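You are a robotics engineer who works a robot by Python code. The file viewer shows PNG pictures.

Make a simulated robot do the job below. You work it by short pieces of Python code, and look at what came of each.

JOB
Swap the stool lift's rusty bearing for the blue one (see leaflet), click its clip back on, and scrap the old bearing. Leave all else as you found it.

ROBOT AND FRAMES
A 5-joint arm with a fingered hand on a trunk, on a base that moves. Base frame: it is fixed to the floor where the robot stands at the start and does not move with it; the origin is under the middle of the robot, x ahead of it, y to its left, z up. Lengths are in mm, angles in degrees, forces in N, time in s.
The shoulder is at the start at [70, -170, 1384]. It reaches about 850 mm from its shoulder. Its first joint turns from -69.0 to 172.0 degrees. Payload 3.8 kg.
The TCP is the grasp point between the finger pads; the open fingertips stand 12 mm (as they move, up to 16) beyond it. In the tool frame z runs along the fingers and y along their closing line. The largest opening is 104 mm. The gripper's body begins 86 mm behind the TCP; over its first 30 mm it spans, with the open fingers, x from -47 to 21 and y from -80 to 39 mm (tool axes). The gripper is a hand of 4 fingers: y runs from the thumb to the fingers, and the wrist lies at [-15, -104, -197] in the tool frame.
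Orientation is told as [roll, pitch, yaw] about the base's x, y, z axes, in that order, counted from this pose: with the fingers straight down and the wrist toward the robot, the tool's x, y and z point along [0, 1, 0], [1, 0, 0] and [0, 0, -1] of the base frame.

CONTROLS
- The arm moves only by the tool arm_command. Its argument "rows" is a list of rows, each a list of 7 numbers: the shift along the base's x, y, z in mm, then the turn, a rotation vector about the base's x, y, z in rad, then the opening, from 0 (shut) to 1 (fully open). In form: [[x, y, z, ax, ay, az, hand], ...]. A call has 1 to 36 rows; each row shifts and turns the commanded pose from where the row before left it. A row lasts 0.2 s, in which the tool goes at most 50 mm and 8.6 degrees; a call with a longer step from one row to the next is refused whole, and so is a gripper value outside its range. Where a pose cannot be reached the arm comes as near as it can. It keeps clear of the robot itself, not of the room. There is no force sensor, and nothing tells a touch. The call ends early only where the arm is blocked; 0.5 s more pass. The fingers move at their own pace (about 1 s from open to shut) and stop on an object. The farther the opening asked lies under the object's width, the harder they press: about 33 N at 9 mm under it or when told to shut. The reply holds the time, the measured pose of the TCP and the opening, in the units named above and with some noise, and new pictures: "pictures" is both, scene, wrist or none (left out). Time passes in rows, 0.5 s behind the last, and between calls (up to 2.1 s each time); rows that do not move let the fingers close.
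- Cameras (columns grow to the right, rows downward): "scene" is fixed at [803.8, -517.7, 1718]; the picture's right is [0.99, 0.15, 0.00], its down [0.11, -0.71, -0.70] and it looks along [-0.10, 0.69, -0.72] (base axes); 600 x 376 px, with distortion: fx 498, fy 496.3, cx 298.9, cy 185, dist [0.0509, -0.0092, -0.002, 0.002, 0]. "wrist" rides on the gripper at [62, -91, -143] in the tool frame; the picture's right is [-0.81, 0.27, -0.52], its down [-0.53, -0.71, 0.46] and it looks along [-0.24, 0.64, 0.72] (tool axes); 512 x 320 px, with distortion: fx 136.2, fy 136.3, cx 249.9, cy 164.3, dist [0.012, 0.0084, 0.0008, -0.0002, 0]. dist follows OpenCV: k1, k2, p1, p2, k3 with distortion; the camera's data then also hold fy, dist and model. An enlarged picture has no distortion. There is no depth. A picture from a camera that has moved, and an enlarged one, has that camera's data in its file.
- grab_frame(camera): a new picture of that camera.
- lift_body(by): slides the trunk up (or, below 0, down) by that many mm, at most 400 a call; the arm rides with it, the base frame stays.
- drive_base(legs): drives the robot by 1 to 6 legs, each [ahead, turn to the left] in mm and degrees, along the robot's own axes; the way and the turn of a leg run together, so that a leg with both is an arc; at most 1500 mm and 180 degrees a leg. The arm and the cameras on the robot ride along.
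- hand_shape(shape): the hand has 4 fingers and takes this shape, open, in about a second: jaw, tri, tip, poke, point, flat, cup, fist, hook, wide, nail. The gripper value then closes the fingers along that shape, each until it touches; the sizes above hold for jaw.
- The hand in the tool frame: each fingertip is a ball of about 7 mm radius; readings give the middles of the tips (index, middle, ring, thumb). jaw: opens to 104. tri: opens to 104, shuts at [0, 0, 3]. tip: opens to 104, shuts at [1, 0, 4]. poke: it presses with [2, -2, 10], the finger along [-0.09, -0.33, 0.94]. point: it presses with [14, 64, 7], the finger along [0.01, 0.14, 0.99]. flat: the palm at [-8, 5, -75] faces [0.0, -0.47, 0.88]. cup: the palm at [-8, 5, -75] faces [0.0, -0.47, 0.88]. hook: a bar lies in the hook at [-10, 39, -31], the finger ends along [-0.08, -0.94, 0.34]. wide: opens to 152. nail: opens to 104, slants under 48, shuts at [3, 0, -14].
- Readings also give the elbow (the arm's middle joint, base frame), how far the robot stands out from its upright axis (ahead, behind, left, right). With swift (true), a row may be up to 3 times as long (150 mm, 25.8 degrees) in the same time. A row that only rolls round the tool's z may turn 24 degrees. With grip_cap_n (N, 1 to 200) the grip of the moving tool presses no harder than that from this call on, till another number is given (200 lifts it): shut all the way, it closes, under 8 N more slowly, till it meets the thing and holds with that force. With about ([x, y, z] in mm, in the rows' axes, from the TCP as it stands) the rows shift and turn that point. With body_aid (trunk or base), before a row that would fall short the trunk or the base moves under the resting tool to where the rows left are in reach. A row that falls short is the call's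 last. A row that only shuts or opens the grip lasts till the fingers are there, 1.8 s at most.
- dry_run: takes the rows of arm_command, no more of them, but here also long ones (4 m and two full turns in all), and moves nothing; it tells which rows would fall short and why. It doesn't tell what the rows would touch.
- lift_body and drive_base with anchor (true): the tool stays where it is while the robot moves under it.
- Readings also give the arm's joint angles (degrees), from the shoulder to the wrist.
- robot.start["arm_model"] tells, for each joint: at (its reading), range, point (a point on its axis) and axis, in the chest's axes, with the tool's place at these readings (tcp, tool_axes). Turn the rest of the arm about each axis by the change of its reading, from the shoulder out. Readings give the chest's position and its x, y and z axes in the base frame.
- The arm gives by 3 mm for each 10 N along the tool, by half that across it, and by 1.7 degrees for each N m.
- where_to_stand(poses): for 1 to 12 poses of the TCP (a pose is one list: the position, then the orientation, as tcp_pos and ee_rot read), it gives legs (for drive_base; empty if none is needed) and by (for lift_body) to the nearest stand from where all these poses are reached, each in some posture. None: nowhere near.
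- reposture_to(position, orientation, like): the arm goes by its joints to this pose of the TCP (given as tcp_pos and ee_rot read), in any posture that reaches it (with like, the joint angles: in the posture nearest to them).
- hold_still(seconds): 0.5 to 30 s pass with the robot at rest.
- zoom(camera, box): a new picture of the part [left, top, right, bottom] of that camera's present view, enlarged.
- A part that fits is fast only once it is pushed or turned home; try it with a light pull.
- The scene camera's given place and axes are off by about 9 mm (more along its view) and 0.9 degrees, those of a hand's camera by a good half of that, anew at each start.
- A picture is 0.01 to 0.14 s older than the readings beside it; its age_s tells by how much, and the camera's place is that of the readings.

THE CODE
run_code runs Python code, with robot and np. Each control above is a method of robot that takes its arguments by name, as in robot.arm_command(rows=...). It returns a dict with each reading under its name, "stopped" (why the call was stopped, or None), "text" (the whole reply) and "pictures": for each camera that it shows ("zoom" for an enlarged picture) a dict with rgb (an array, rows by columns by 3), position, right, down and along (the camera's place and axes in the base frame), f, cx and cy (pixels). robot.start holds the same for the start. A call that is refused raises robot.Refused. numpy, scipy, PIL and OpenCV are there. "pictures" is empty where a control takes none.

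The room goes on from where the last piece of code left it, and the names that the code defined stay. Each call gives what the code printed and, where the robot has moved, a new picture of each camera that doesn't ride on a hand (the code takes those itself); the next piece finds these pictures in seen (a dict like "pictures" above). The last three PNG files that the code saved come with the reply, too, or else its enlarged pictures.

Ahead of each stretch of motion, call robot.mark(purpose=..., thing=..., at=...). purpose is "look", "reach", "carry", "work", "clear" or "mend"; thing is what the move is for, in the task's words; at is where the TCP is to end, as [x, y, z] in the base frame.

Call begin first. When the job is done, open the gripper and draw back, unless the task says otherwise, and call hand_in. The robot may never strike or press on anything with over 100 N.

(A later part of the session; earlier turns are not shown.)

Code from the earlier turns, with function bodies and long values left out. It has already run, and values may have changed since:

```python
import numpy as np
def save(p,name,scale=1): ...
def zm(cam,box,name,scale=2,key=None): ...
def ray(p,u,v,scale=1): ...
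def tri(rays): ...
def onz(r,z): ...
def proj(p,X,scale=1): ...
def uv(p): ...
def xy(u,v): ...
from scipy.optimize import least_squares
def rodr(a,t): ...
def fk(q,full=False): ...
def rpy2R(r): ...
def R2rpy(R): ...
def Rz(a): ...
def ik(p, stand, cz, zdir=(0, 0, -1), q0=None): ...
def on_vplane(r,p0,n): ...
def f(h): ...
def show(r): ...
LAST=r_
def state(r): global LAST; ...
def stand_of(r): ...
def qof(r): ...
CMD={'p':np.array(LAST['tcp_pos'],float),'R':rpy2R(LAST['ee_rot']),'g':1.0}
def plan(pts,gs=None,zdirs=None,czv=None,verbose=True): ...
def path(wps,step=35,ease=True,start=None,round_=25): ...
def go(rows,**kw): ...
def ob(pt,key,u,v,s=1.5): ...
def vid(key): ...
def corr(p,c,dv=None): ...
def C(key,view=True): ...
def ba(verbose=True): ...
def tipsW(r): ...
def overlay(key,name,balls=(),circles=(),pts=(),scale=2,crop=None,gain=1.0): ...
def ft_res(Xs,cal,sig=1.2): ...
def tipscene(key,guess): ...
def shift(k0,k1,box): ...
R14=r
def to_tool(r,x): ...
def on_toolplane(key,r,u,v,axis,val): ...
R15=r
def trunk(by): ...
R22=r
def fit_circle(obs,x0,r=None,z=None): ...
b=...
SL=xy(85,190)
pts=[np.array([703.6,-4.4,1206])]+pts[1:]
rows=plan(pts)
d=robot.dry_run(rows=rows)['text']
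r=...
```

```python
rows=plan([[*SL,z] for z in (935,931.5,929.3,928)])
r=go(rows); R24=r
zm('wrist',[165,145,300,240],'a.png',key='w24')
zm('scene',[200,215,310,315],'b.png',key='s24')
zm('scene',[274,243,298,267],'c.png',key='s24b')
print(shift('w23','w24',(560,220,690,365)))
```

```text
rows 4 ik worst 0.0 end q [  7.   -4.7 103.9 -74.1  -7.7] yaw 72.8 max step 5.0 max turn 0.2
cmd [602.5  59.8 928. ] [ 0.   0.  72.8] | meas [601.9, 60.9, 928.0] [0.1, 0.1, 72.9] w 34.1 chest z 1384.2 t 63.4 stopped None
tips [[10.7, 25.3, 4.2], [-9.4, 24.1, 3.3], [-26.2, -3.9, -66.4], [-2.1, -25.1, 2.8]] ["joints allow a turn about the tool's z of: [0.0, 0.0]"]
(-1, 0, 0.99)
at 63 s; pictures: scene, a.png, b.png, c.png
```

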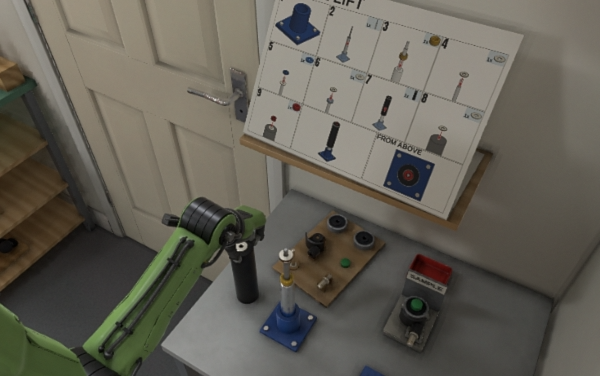

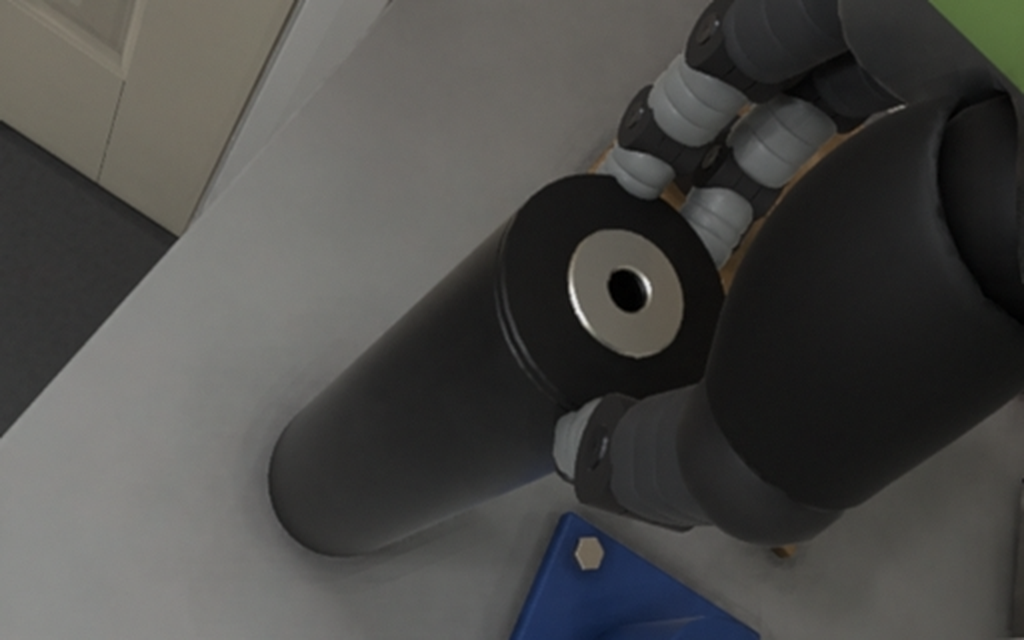

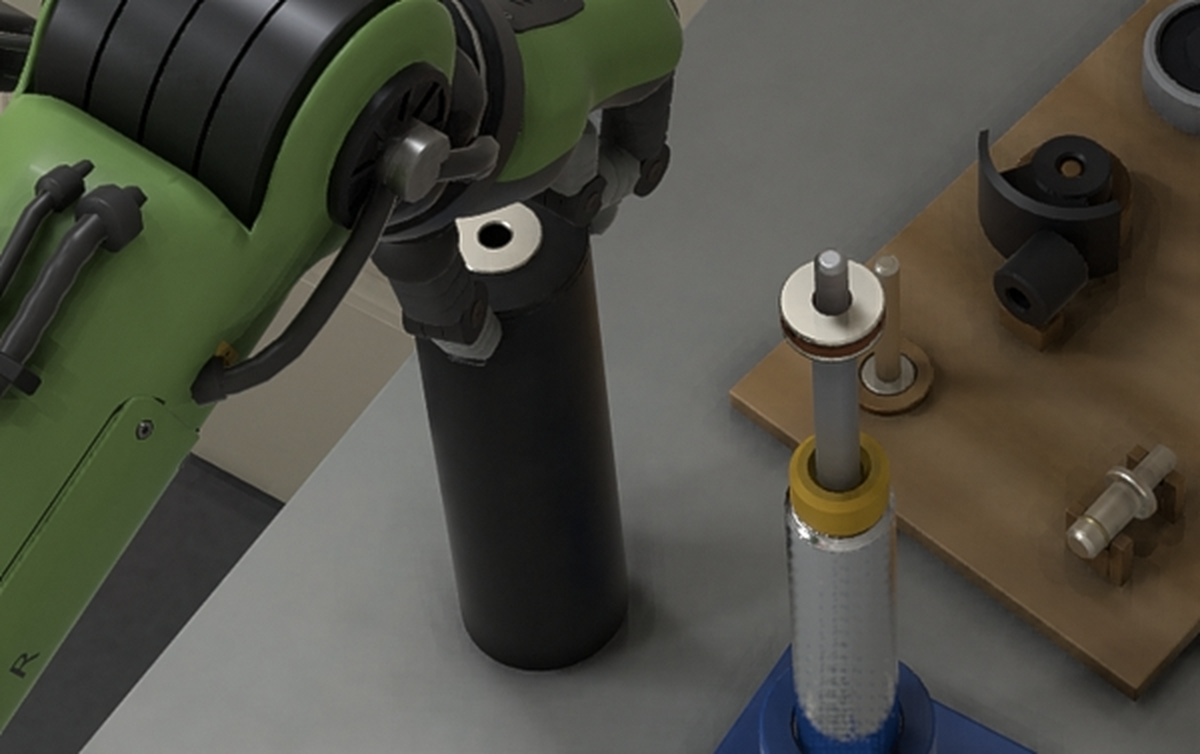

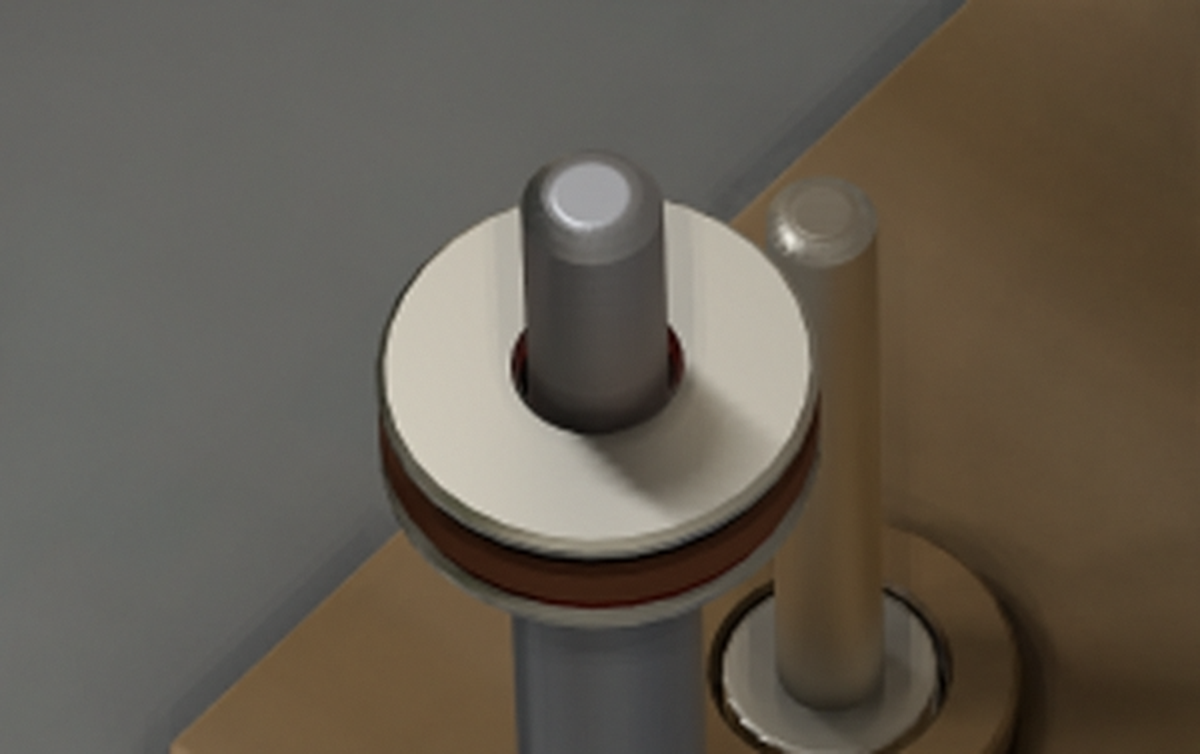

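```python
robot.mark(purpose='clear',thing='sleeve',at=[*map(float,SL),975])
rows=plan([[*SL,927.7],[*SL,927.7],[*SL,936],[*SL,955],[*SL,975]],[0.28,0.66,0.68,0.68,0.68])
r=go(rows); R25=r
zm('wrist',[165,145,300,240],'a.png',key='w25')
zm('scene',[200,215,310,315],'b.png',key='s25')
with np.printoptions(precision=2,suppress=True):
    t=onz(ray(C('s24b'),590,194,2),1028.4); print('tip',t)
    n=np.r_[C('s24b')['position'][:2]-t[:2],0]; n/=np.linalg.norm(n)
    print('washer centre',on_vplane(ray(C('s24b'),597,364,2),t,n))
    for nm,v in dict(top=537,wbot=557,bbot=607,lbot=625).items(): print(nm,on_vplane(ray(C('s24b'),600,v,2),t+12.3*n,n))
    print('dia',np.linalg.norm(onz(ray(C('s24b'),378,375,2),1012)-onz(ray(C('s24b'),818,375,2),1012)),'hole',np.linalg.norm(onz(ray(C('s24b'),511,364,2),1012)-onz(ray(C('s24b'),685,364,2),1012)),'rod',np.linalg.norm(onz(ray(C('s24b'),523,260,2),1022)-onz(ray(C('s24b'),665,260,2),1022)))
```

```text
rows 5 ik worst 0.0 end q [  9.7  -5.  110.4 -83.4  -8.2] yaw 73.5 max step 20.0 max turn 0.3
cmd [602.5  59.8 975. ] [-0.   0.  73.5] | meas [600.8, 61.0, 974.6] [0.1, -0.1, 73.5] w 72.3 chest z 1384.2 t 65.6 stopped None
tips [[8.3, 42.6, 4.1], [-9.5, 42.2, 3.7], [-24.5, -7.0, -56.3], [-0.5, -44.4, 2.8]] ["joints allow a turn about the tool's z of: [0.0, 0.0]"]
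tip [ 701.12   -3.31 1028.4 ]
washer centre [ 701.2    -3.3  1012.66]
top [ 703.45  -15.39 1013.26]
wbot [ 703.41  -15.4  1011.38]
bbot [ 703.32  -15.42 1006.66]
lbot [ 703.29  -15.42 1004.94]
dia 24.746483097599953 hole 9.79205432196246 rod 7.9246776380011665
at 66 s; pictures: scene, a.png, b.png
```

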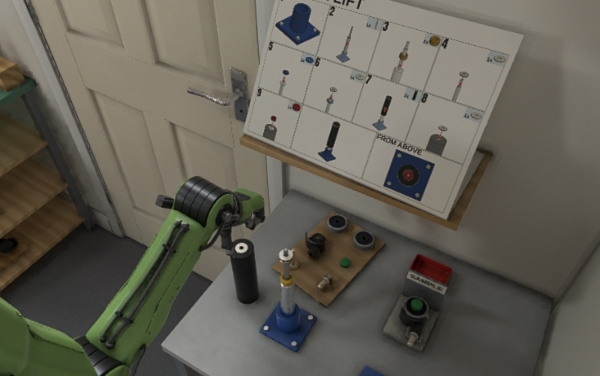

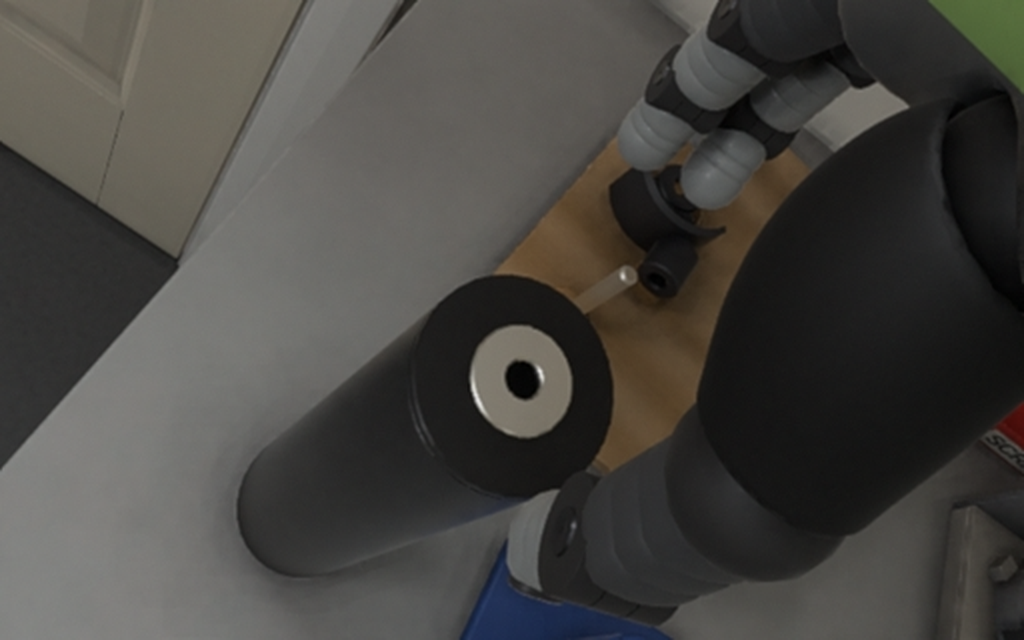

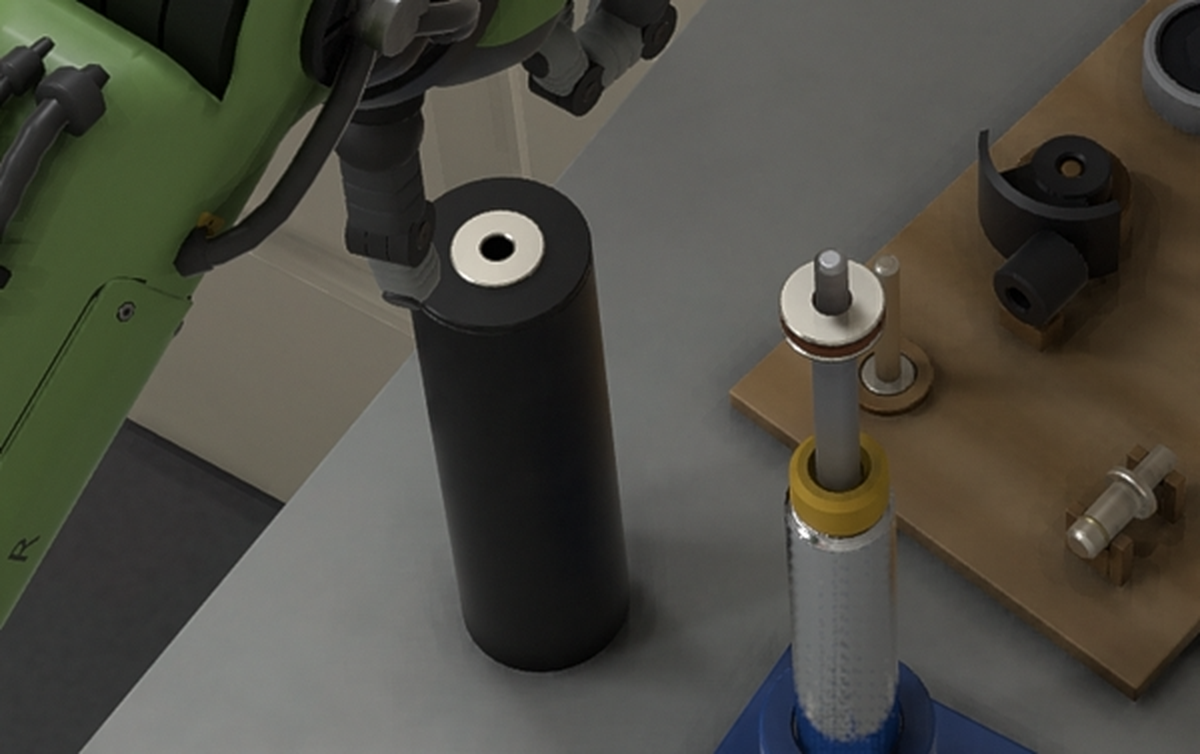

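```python
def ray_tool(key,r,u,v):
    o,d=ray(C(key),u,v,2); R=rpy2R(r['ee_rot']); return R.T@(o-r['tcp_pos']),R.T@d
zm('scene',[225,205,275,255],'a.png',key='s25b')
overlay('s25b','a.png',[(a,7) for a in tipsW(R25)],gain=2.2)
overlay('s14','b.png',[(a,7) for a in tipsW(R14)],gain=2.2)
overlay('s15','c.png',[(a,7) for a in tipsW(R15)],gain=2.6)
print('dip',tri([ray_tool('s14',R14,673,263),ray_tool('s25',R25,587,90)]))
print('pip',tri([ray_tool('s14',R14,877,200),ray_tool('s25',R25,657,32)]))
```

```text
dip (array([-34.3,  -5.4, -43. ]), [np.float64(0.2399648671285317), np.float64(0.23996486712859025)])
pip (array([-38.6,  22.2, -37.4]), [np.float64(0.3518168197562619), np.float64(0.3518168197561853)])
at 66 s; pictures: a.png, b.png, c.png
```

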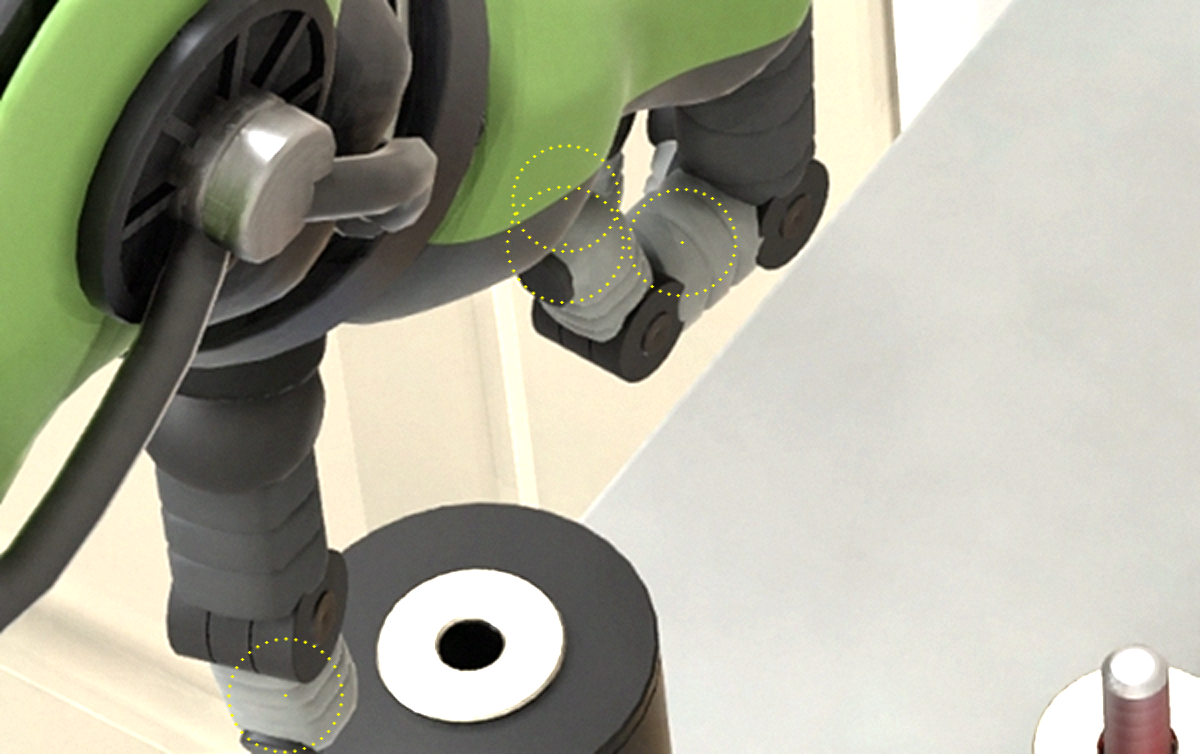

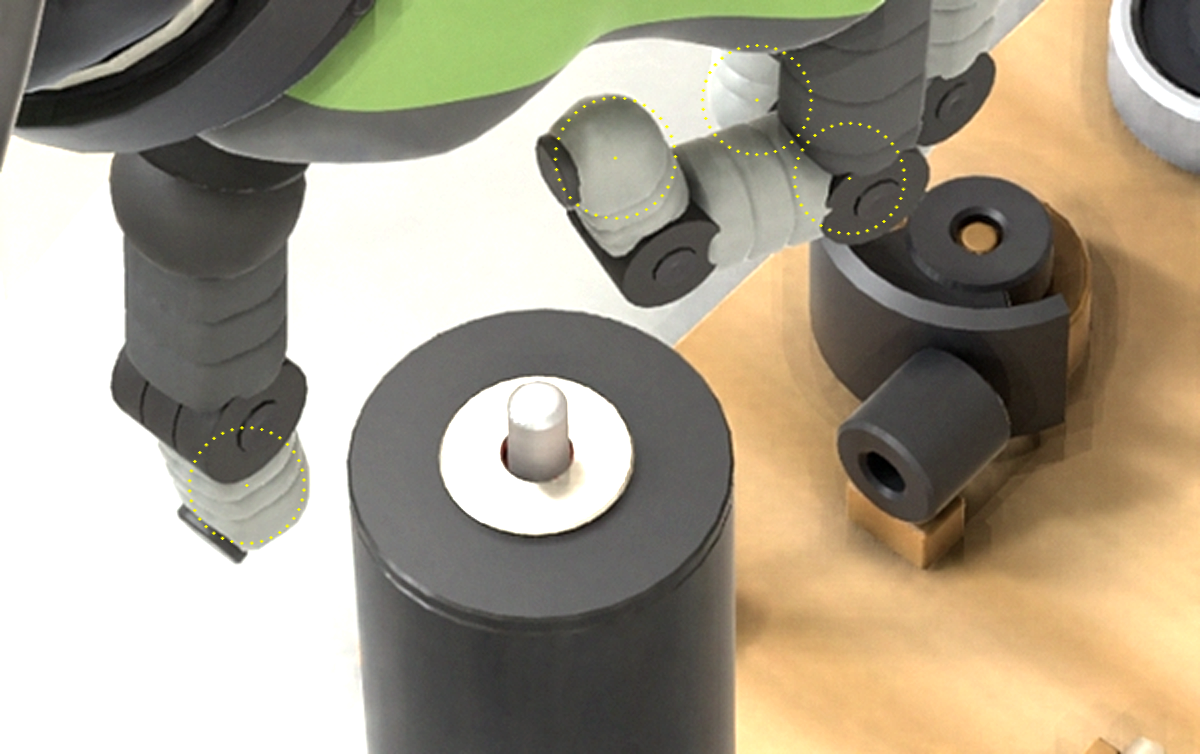

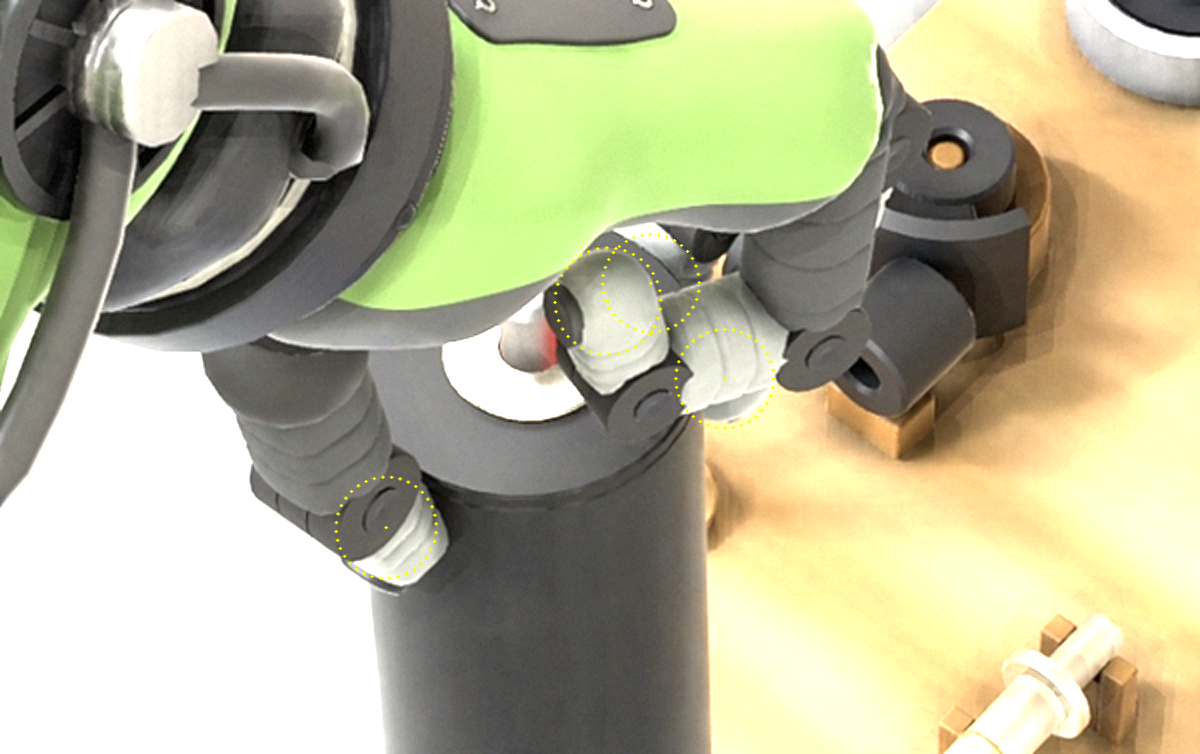

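```python
ROD=np.array([701.0,-3.3])
robot.mark(purpose='reach',thing='upper washer',at=[701,-3.3,1017.3])
r=state(robot.hand_shape(shape='tip')); CMD['g']=1.0
pts=path([[*(0.85*SL+0.15*ROD),1052],[*ROD,1058],[*ROD,1017.6]],step=24,round_=25)
n=len(pts); gs=list(np.interp(np.arange(n),[0,n-4,n-1],[0.9,0.38,0.34]))
rows=plan(pts,gs); d=robot.dry_run(rows=rows)['text']; print(d)
if 'would fall short' not in d:
    r=go(rows); R26=r
    zm('wrist',[220,160,285,210],'a.png',key='w26')
    zm('scene',[262,232,312,276],'b.png',key='s26')
    circ=[([*ROD,1012.7],12.35)]
    overlay('w26','a.png',[(a,7) for a in tipsW(r)[[0,3]]],circ,gain=1.4)
    overlay('s26','b.png',[(a,7) for a in tipsW(r)[[0,3]]],circ,gain=1.6)
    print(tipsW(r))
```

```text
rows 11 ik worst 0.0 end q [ 10.   11.7 118.9 -93.7  19.5] yaw 48.2 max step 22.4 max turn 5.4
every row is in reach
fingertips at the last pose, as now bent (base frame): [[739.0, 41.0, 1016.0], [704.0, -12.0, 1060.0], [714.0, -24.0, 1074.0], [661.0, -47.0, 1016.0]]
cmd [ 701.    -3.3 1017.6] [-0.   0.  48.2] | meas [700.5, -2.2, 1019.4] [0.4, 0.1, 48.2] w 35.1 chest z 1384.2 t 69.2 stopped None
tips [[0.7, 22.2, 4.0], [-8.3, -4.0, -48.2], [-24.5, -7.0, -56.3], [-0.1, -24.3, 1.8]] ["joints allow a turn about the tool's z of: [0.0, 0.0]"]
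[[ 714.7   14.8 1015.4]
 [ 704.3  -10.9 1067.5]
 [ 714.5  -23.9 1075.5]
 [ 684.4  -20.4 1017.6]]
at 69 s; pictures: scene, a.png, b.png
```

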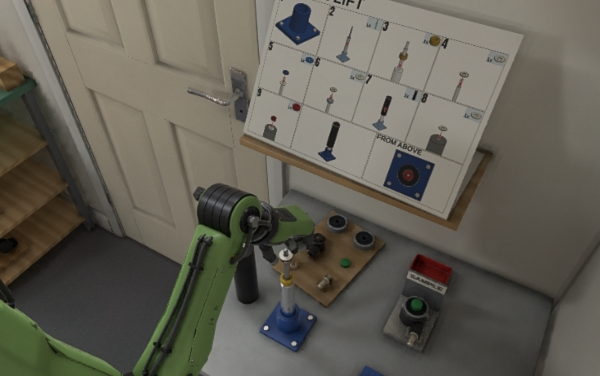

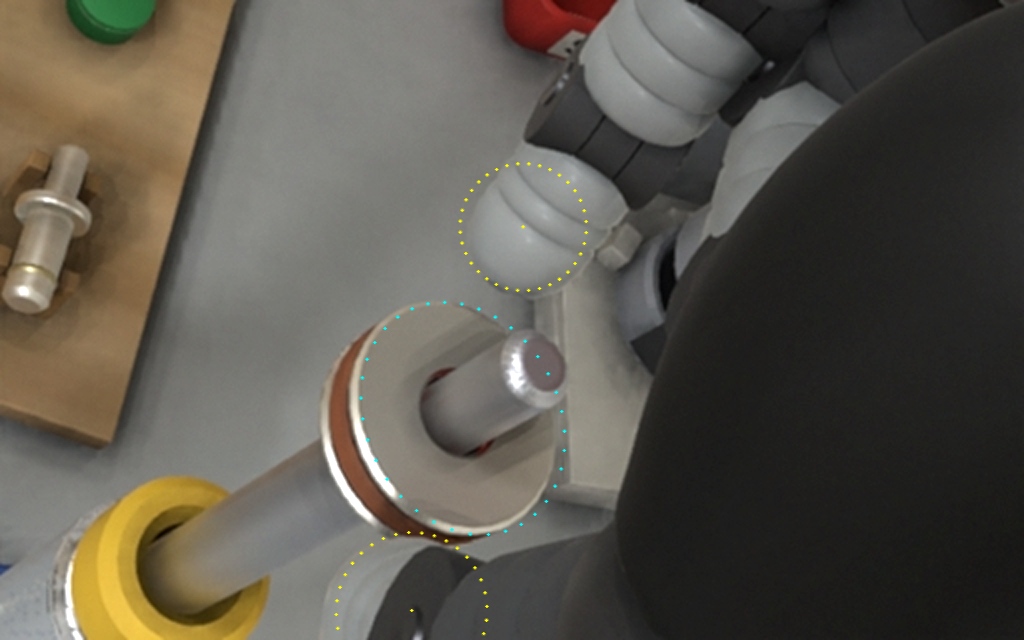

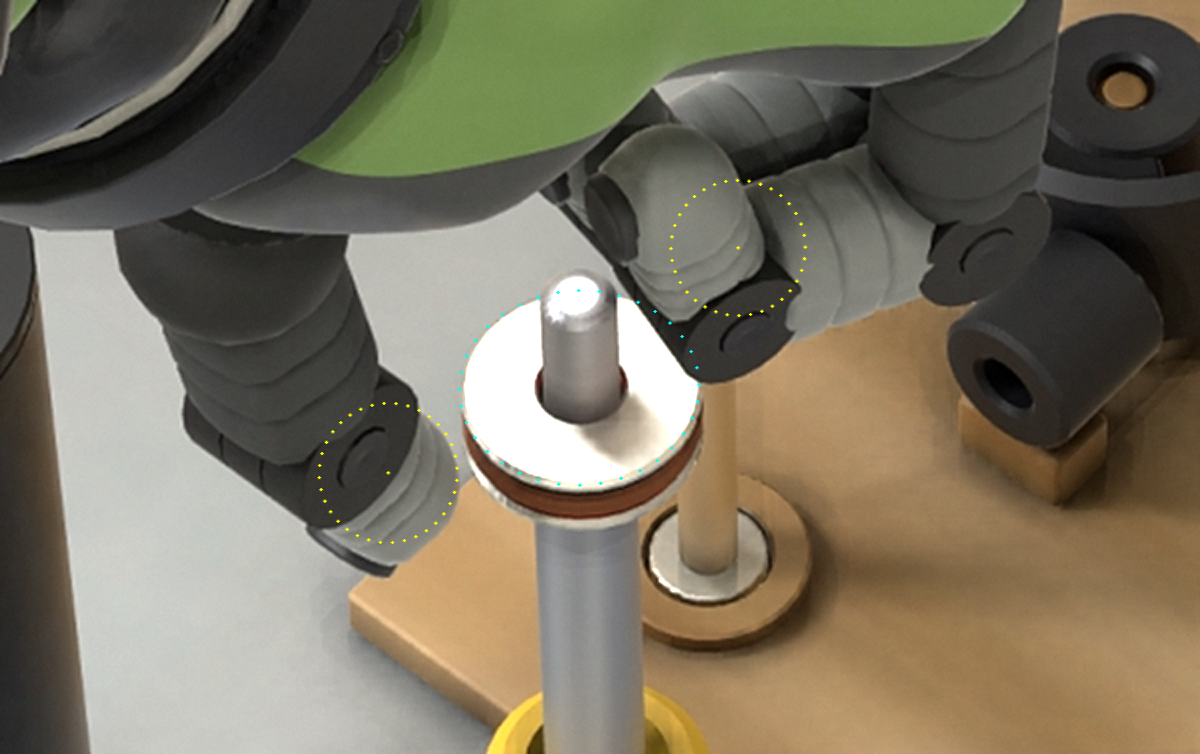

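```python
print(R26['text'])
z=robot.zoom(camera='scene',box=[262,232,312,276]); print({k:v for k,v in z.items() if k not in ('pictures',)})
r=state(robot.hold_still(seconds=0.5)); show(r); R27=r
zm('wrist',[220,165,285,215],'a.png',key='w27')
zm('scene',[262,232,312,276],'b.png',key='s27')
overlay('w27','a.png',[(a,7) for a in tipsW(r)[[0,3]]],circ,gain=1.4)
overlay('s27','b.png',[(a,7) for a in tipsW(r)[[0,3]]],circ,gain=1.6)
print(onz(ray(C('s26'),578,296,2),1028.4))
```

```text
t: 69.2
tcp_pos: [700.5, -2.2, 1019.4]
ee_rot: [0.4, 0.1, 48.2]
gripper_width: 35.1
shape: tip
fingertips: [[0.7, 22.2, 4.0], [-8.3, -4.0, -48.2], [-24.5, -7.0, -56.3], [-0.1, -24.3, 1.8]]
joint angles: [10.2, 11.5, 0.0, 119.1, 0.0, -94.1, 19.6]
elbow: [567.5, -315.3, 1064.5]
joints allow a turn about the tool's z of: [0.0, 0.0]
trunk travel left (down, up): [-836.0, 104.0]
robot x, y, heading: [286.4, -366.2, 66.0]
stands out: [550.0, 272.0, 309.0, 309.0]
chest position: [284.6, -366.1, 1384.2]
chest axes: [[0.4057, 0.914, 0.0], [-0.914, 0.4057, 0.0003], [0.0002, -0.0001, 1.0]]
{'stopped': None, 'text': '8.54 times; it has an f, cx and cy of its own', '8.54 times; it has an f, cx and cy of its own': ''}
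{'stopped': None, 't': 69.7, 'tcp_pos': [700.6, -2.2, 1019.0], 'ee_rot': [0.4, 0.0, 48.2], 'gripper_width': 32.8, 'shape': 'tip', 'joint angles': [10.2, 11.6, 0.0, 119.0, 0.0, -94.0, 19.6], 'robot x, y, heading': [286.4, -366.2, 66.0], 'chest position': [284.5, -366.0, 1384.2], 'fingertips': [[0.6, 25.3, 3.5], [-9.4, -4.0, -47.1], [-25.5, -6.9, -54.3], [0.3, -25.4, 2.9]]}
[ 701.2   -3.6 1028.4]
at 70 s; pictures: scene, a.png, b.png
```

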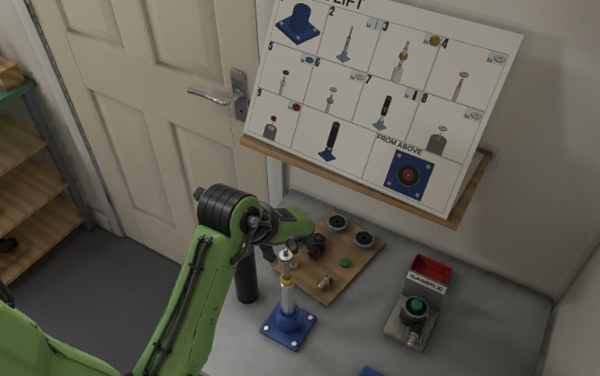

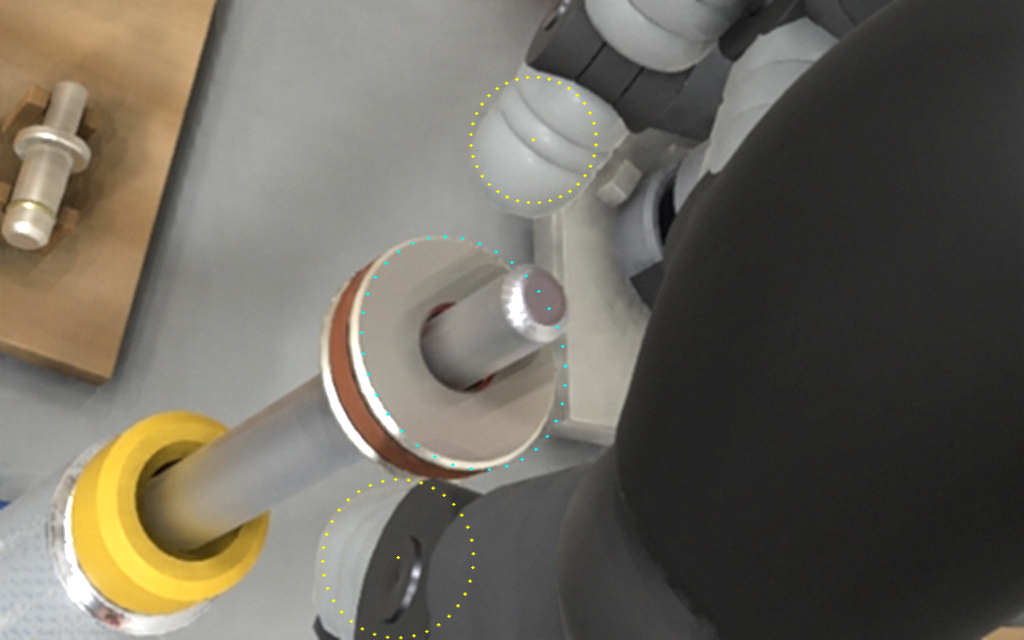

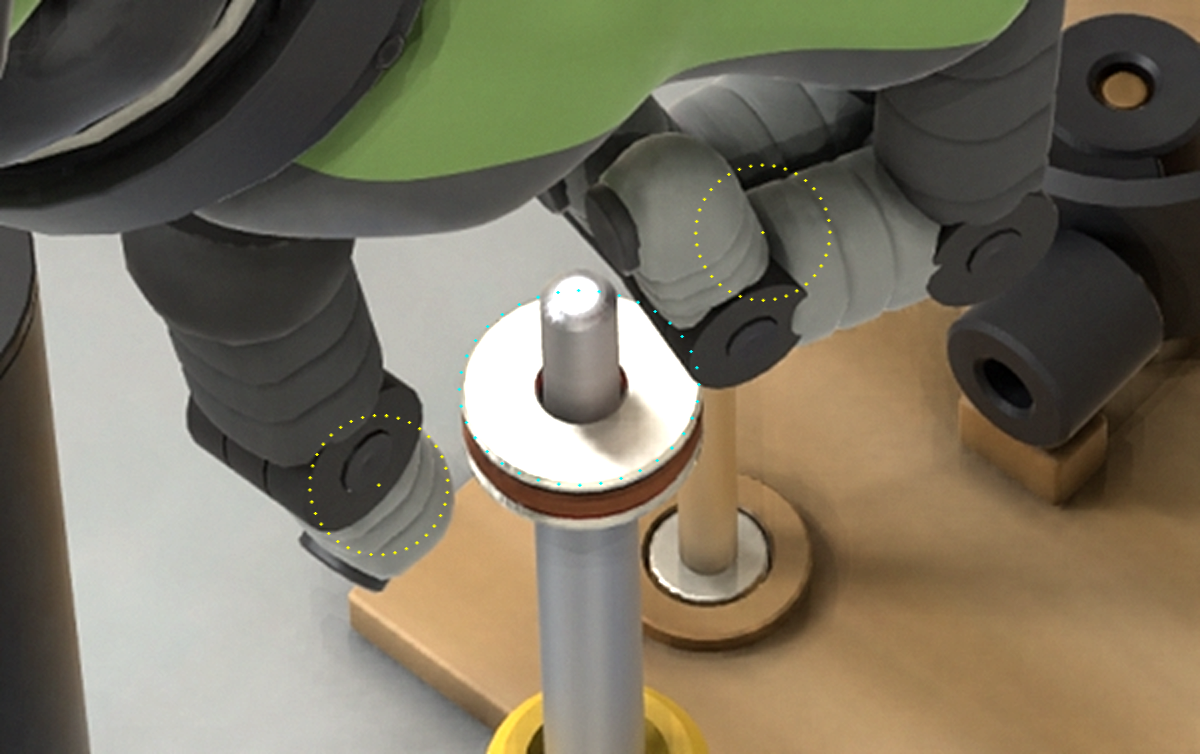

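```python
rows=plan([[701.0,-3.6,1016.2],[701.0,-3.6,1016.2],[701.0,-3.6,1016.2]],[0.34,0.34,0.08])
r=go(rows,grip_cap_n=2); R28=r
def look(k,r,circ=(),wb=[220,165,285,215],sb=[262,232,312,276],balls=True):
    zm('wrist',wb,'a.png',key='w'+k); zm('scene',sb,'b.png',key='s'+k)
    bl=[(a,7) for a in tipsW(r)[[0,3]]] if balls else []
    overlay('w'+k,'a.png',bl,circ,gain=1.4); overlay('s'+k,'b.png',bl,circ,gain=1.6)
look('28',r,circ); print(tipsW(r))
```

```text
rows 3 ik worst 0.0 end q [  9.8  11.7 118.8 -93.5  19.5] yaw 48.3 max step 1.4 max turn 0.0
cmd [ 701.    -3.6 1016.2] [ 0.  -0.  48.3] | meas [700.3, -2.8, 1018.5] [0.4, 0.0, 48.2] w 18.4 chest z 1384.2 t 71.4 stopped None
tips [[0.1, 15.6, 3.9], [-9.6, -4.3, -50.4], [-24.7, -7.4, -57.5], [-0.6, -15.7, 2.4]] ["joints allow a turn about the tool's z of: [0.0, 0.0]"]
[[ 710.6    8.9 1014.6]
 [ 704.9  -12.6 1068.8]
 [ 714.1  -25.  1075.8]
 [ 690.3  -14.9 1016.1]]
at 71 s; pictures: scene, a.png, b.png
```

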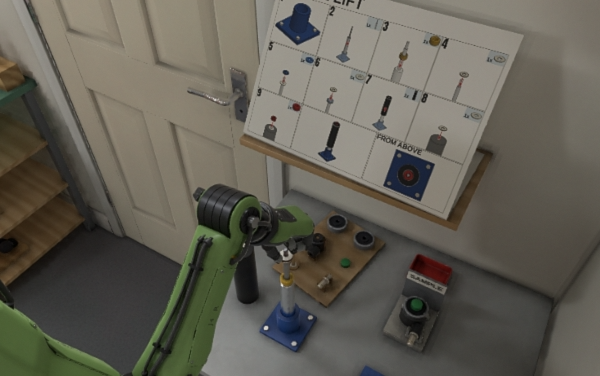

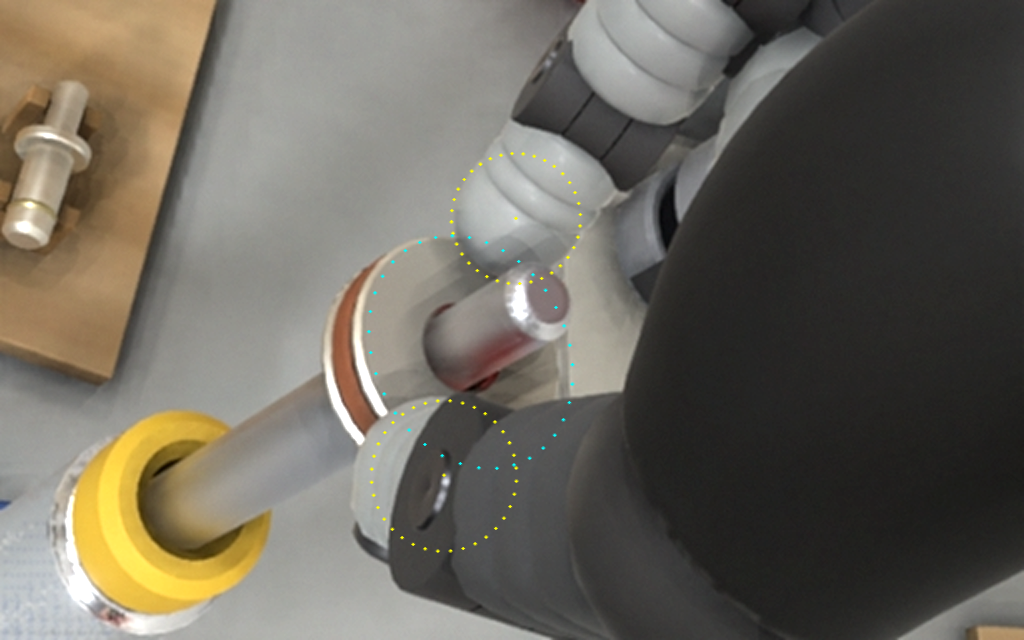

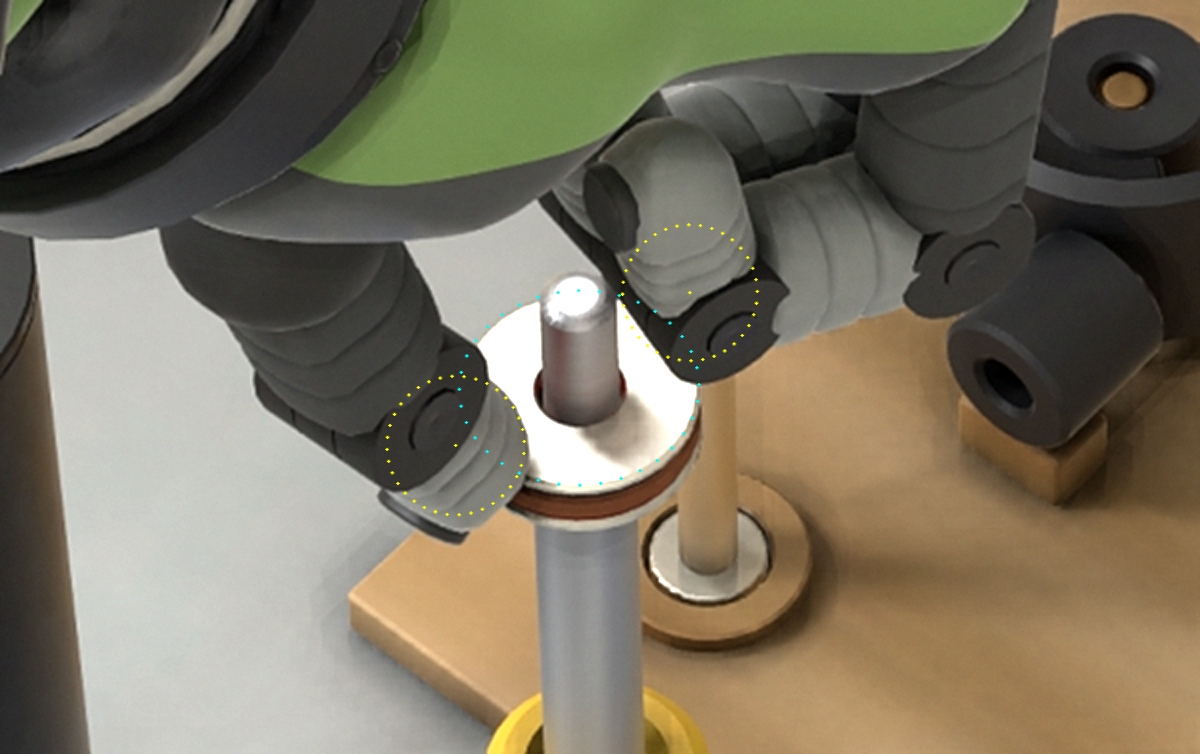

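```python
robot.mark(purpose='carry',thing='upper washer',at=[1030,-190,783])
rows=plan([[701.0,-3.6,z] for z in (1018,1021,1024,1025)])
r=go(rows); R29=r
look('29',r,[],balls=False); print(tipsW(r))
```

```text
rows 4 ik worst 0.0 end q [ 10.7  11.8 119.7 -95.3  19.6] yaw 48.0 max step 3.0 max turn 0.1
cmd [ 701.    -3.6 1025. ] [ 0. -0. 48.] | meas [700.2, -2.6, 1025.9] [0.3, 0.0, 48.2] w 12.4 chest z 1384.2 t 72.6 stopped None
tips [[0.8, 13.0, 4.1], [-9.2, -3.6, -48.0], [-25.0, -7.1, -57.3], [0.5, -12.2, 1.8]] ["joints allow a turn about the tool's z of: [0.0, 0.0]"]
[[ 708.3    7.6 1021.8]
 [ 704.8  -11.6 1073.9]
 [ 714.3  -24.8 1083.1]
 [ 691.7  -11.4 1024.1]]
at 73 s; pictures: scene, a.png, b.png
```

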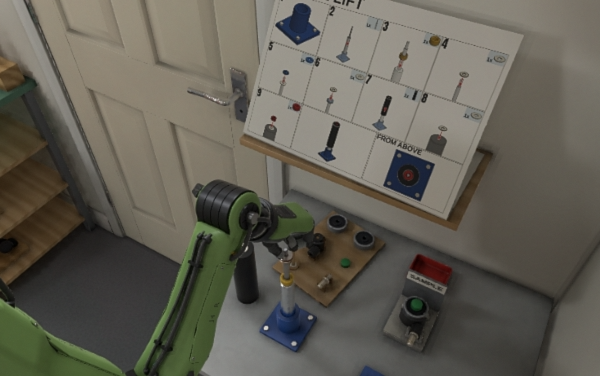

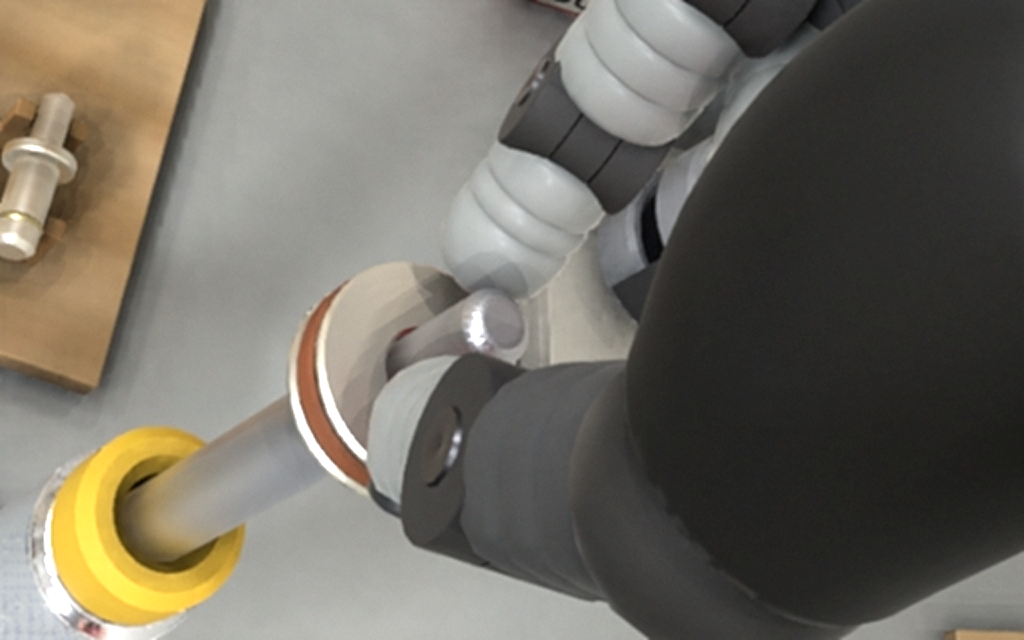

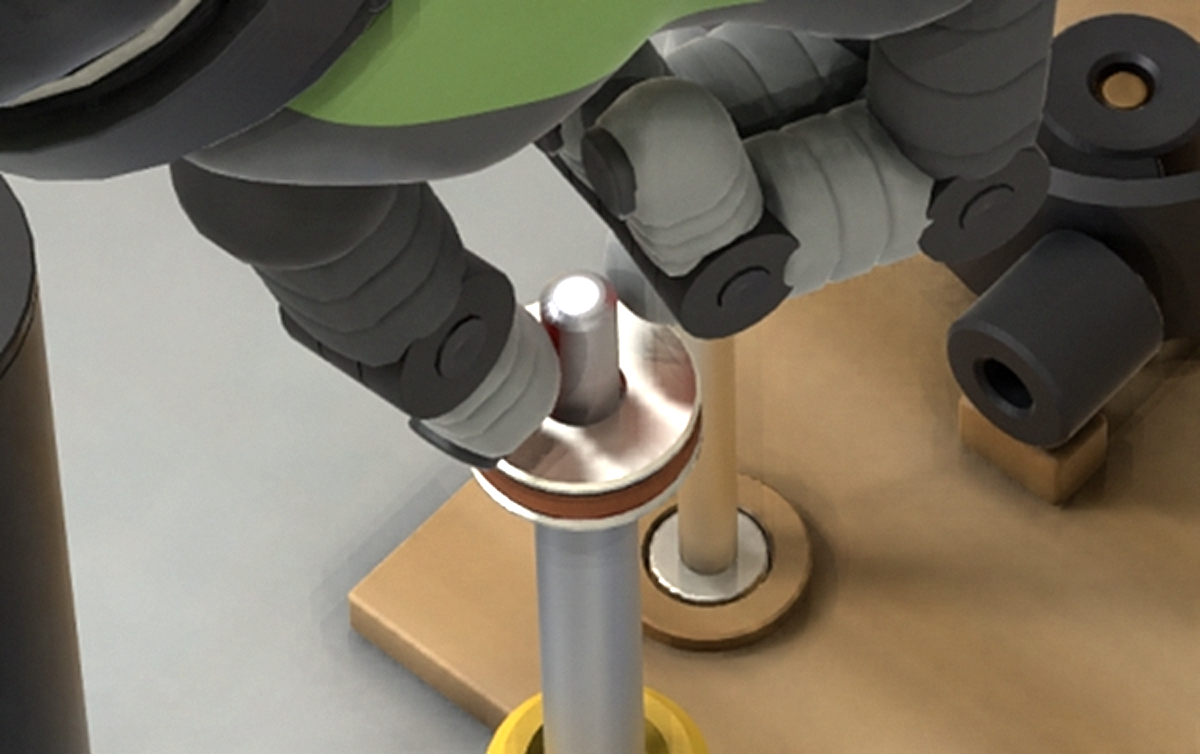

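```python
robot.mark(purpose='mend',thing='upper washer',at=[701,-3.6,1012])
r=state(robot.hand_shape(shape='nail')); CMD['g']=1.0; show(r)
rows=plan([[701.0,-3.6,1024],[701.0,-3.6,1021],[701,-3.6,1019],[701,-3.6,1019]],[0.7,0.45,0.34,0.34])
r=go(rows); R30=r
look('30',r,circ,wb=[220,160,295,220]); print(tipsW(r))
```

```text
{'stopped': None, 't': 73.5, 'tcp_pos': [700.2, -2.6, 1025.8], 'ee_rot': [0.1, 0.0, 47.9], 'gripper_width': 92.0, 'shape': 'nail', 'joint angles': [10.9, 11.6, 0.0, 119.8, 0.0, -95.5, 19.5], 'robot x, y, heading': [286.4, -366.3, 66.0], 'chest position': [284.5, -366.0, 1384.2], 'fingertips': [[0.0, 57.3, 2.8], [-9.0, -3.9, -46.5], [-24.6, -7.5, -55.2], [0.5, -58.4, 1.8]]}
rows 4 ik worst 0.0 end q [ 10.1  11.8 119.1 -94.   19.5] yaw 48.2 max step 3.0 max turn 0.1
cmd [ 701.    -3.6 1019. ] [-0.  -0.  48.2] | meas [700.1, -3.4, 1018.3] [0.4, 0.0, 48.0] w 40.8 chest z 1384.2 t 74.9 stopped None
tips [[1.3, 26.0, -14.3], [-9.0, -3.9, -46.5], [-24.6, -7.5, -55.2], [1.0, -28.1, -15.0]] ["joints allow a turn about the tool's z of: [0.0, 0.0]"]
[[ 716.6   16.7 1032.6]
 [ 704.4  -12.5 1064.7]
 [ 713.6  -25.7 1073.3]
 [ 680.6  -23.7 1033.3]]
at 75 s; pictures: scene, a.png, b.png
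```

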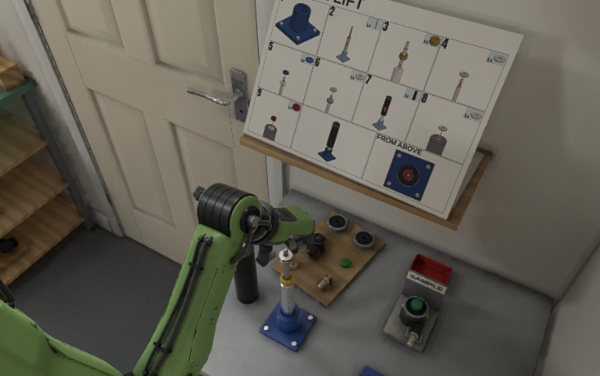

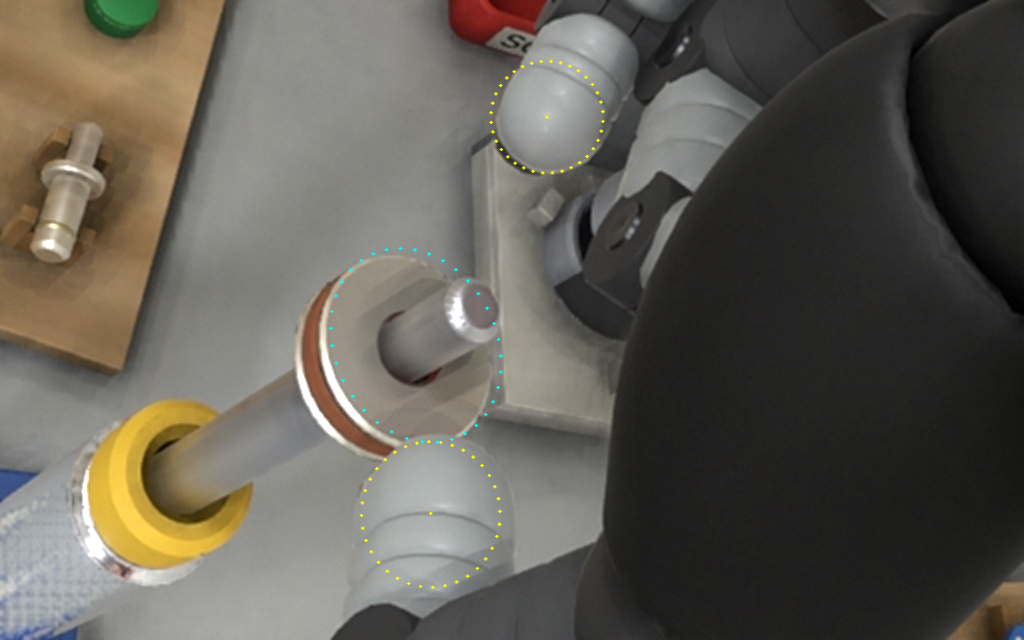

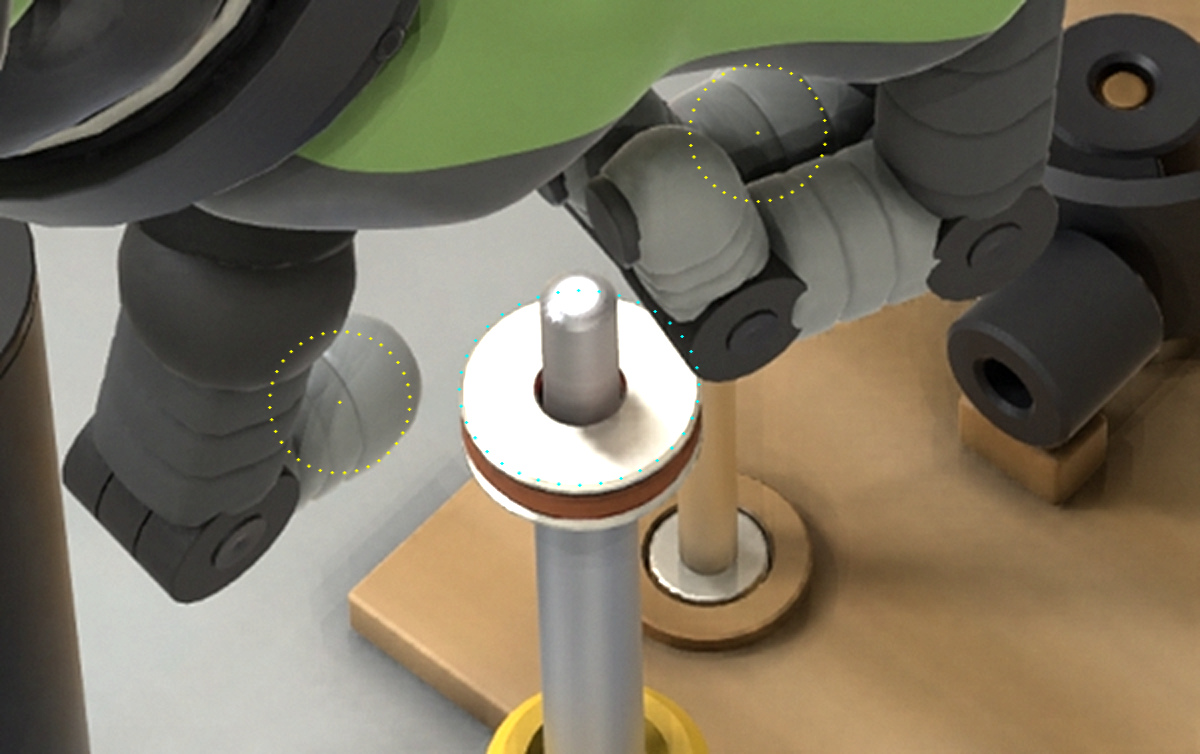

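```python
with np.printoptions(precision=2,suppress=True):
    for xx in (-3,-1,1): print('mid dip',on_toolplane('w30',R30,622,228,0,xx))
    print('thumb ball',tri([ray_tool('w30',R30,434,512),ray_tool('s30',R30,347,390)]))
    print('thumb ip disc',[on_toolplane('s30',R30,240,540,0,xx) for xx in (-8,)])
    print('index ball',[on_toolplane('w30',R30,552,121,0,xx) for xx in (0,1.3,2.5)])
    print('rod tip',tri([ray_tool('w30',R30,480,305),ray_tool('s30',R30,578,298)]))
    print('washer',tri([ray_tool('w30',R30,409,349),ray_tool('s30',R30,580,389)]))
zm('wrist',[248,162,278,184],'a.png',key='w30b'); overlay('w30b','a.png',gain=1.7)
zm('scene',[264,246,288,268],'b.png',key='s30b'); overlay('s30b','b.png',gain=2.0)
zm('wrist',[228,190,280,228],'c.png',key='w30c'); overlay('w30c','c.png',gain=1.7)
```

```text
mid dip [ -3.     3.53 -31.23]
mid dip [ -1.     0.74 -34.56]
mid dip [  1.    -2.05 -37.9 ]
thumb ball (array([  0.97, -27.63, -15.86]), [np.float64(0.5331257117792447), np.float64(0.53312571177932)])
thumb ip disc [array([ -8.  , -47.06, -18.17])]
index ball [array([  0.  ,  26.56, -13.59]), array([  1.3 ,  24.19, -16.22]), array([  2.5 ,  22.01, -18.65])]
rod tip (array([-0.4 ,  0.84, -8.75]), [np.float64(0.2258252532977963), np.float64(0.22582525329781575)])
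washer (array([-0.42,  0.56,  6.93]), [np.float64(0.5010566614241871), np.float64(0.5010566614241543)])
at 75 s; pictures: a.png, b.png, c.png
```

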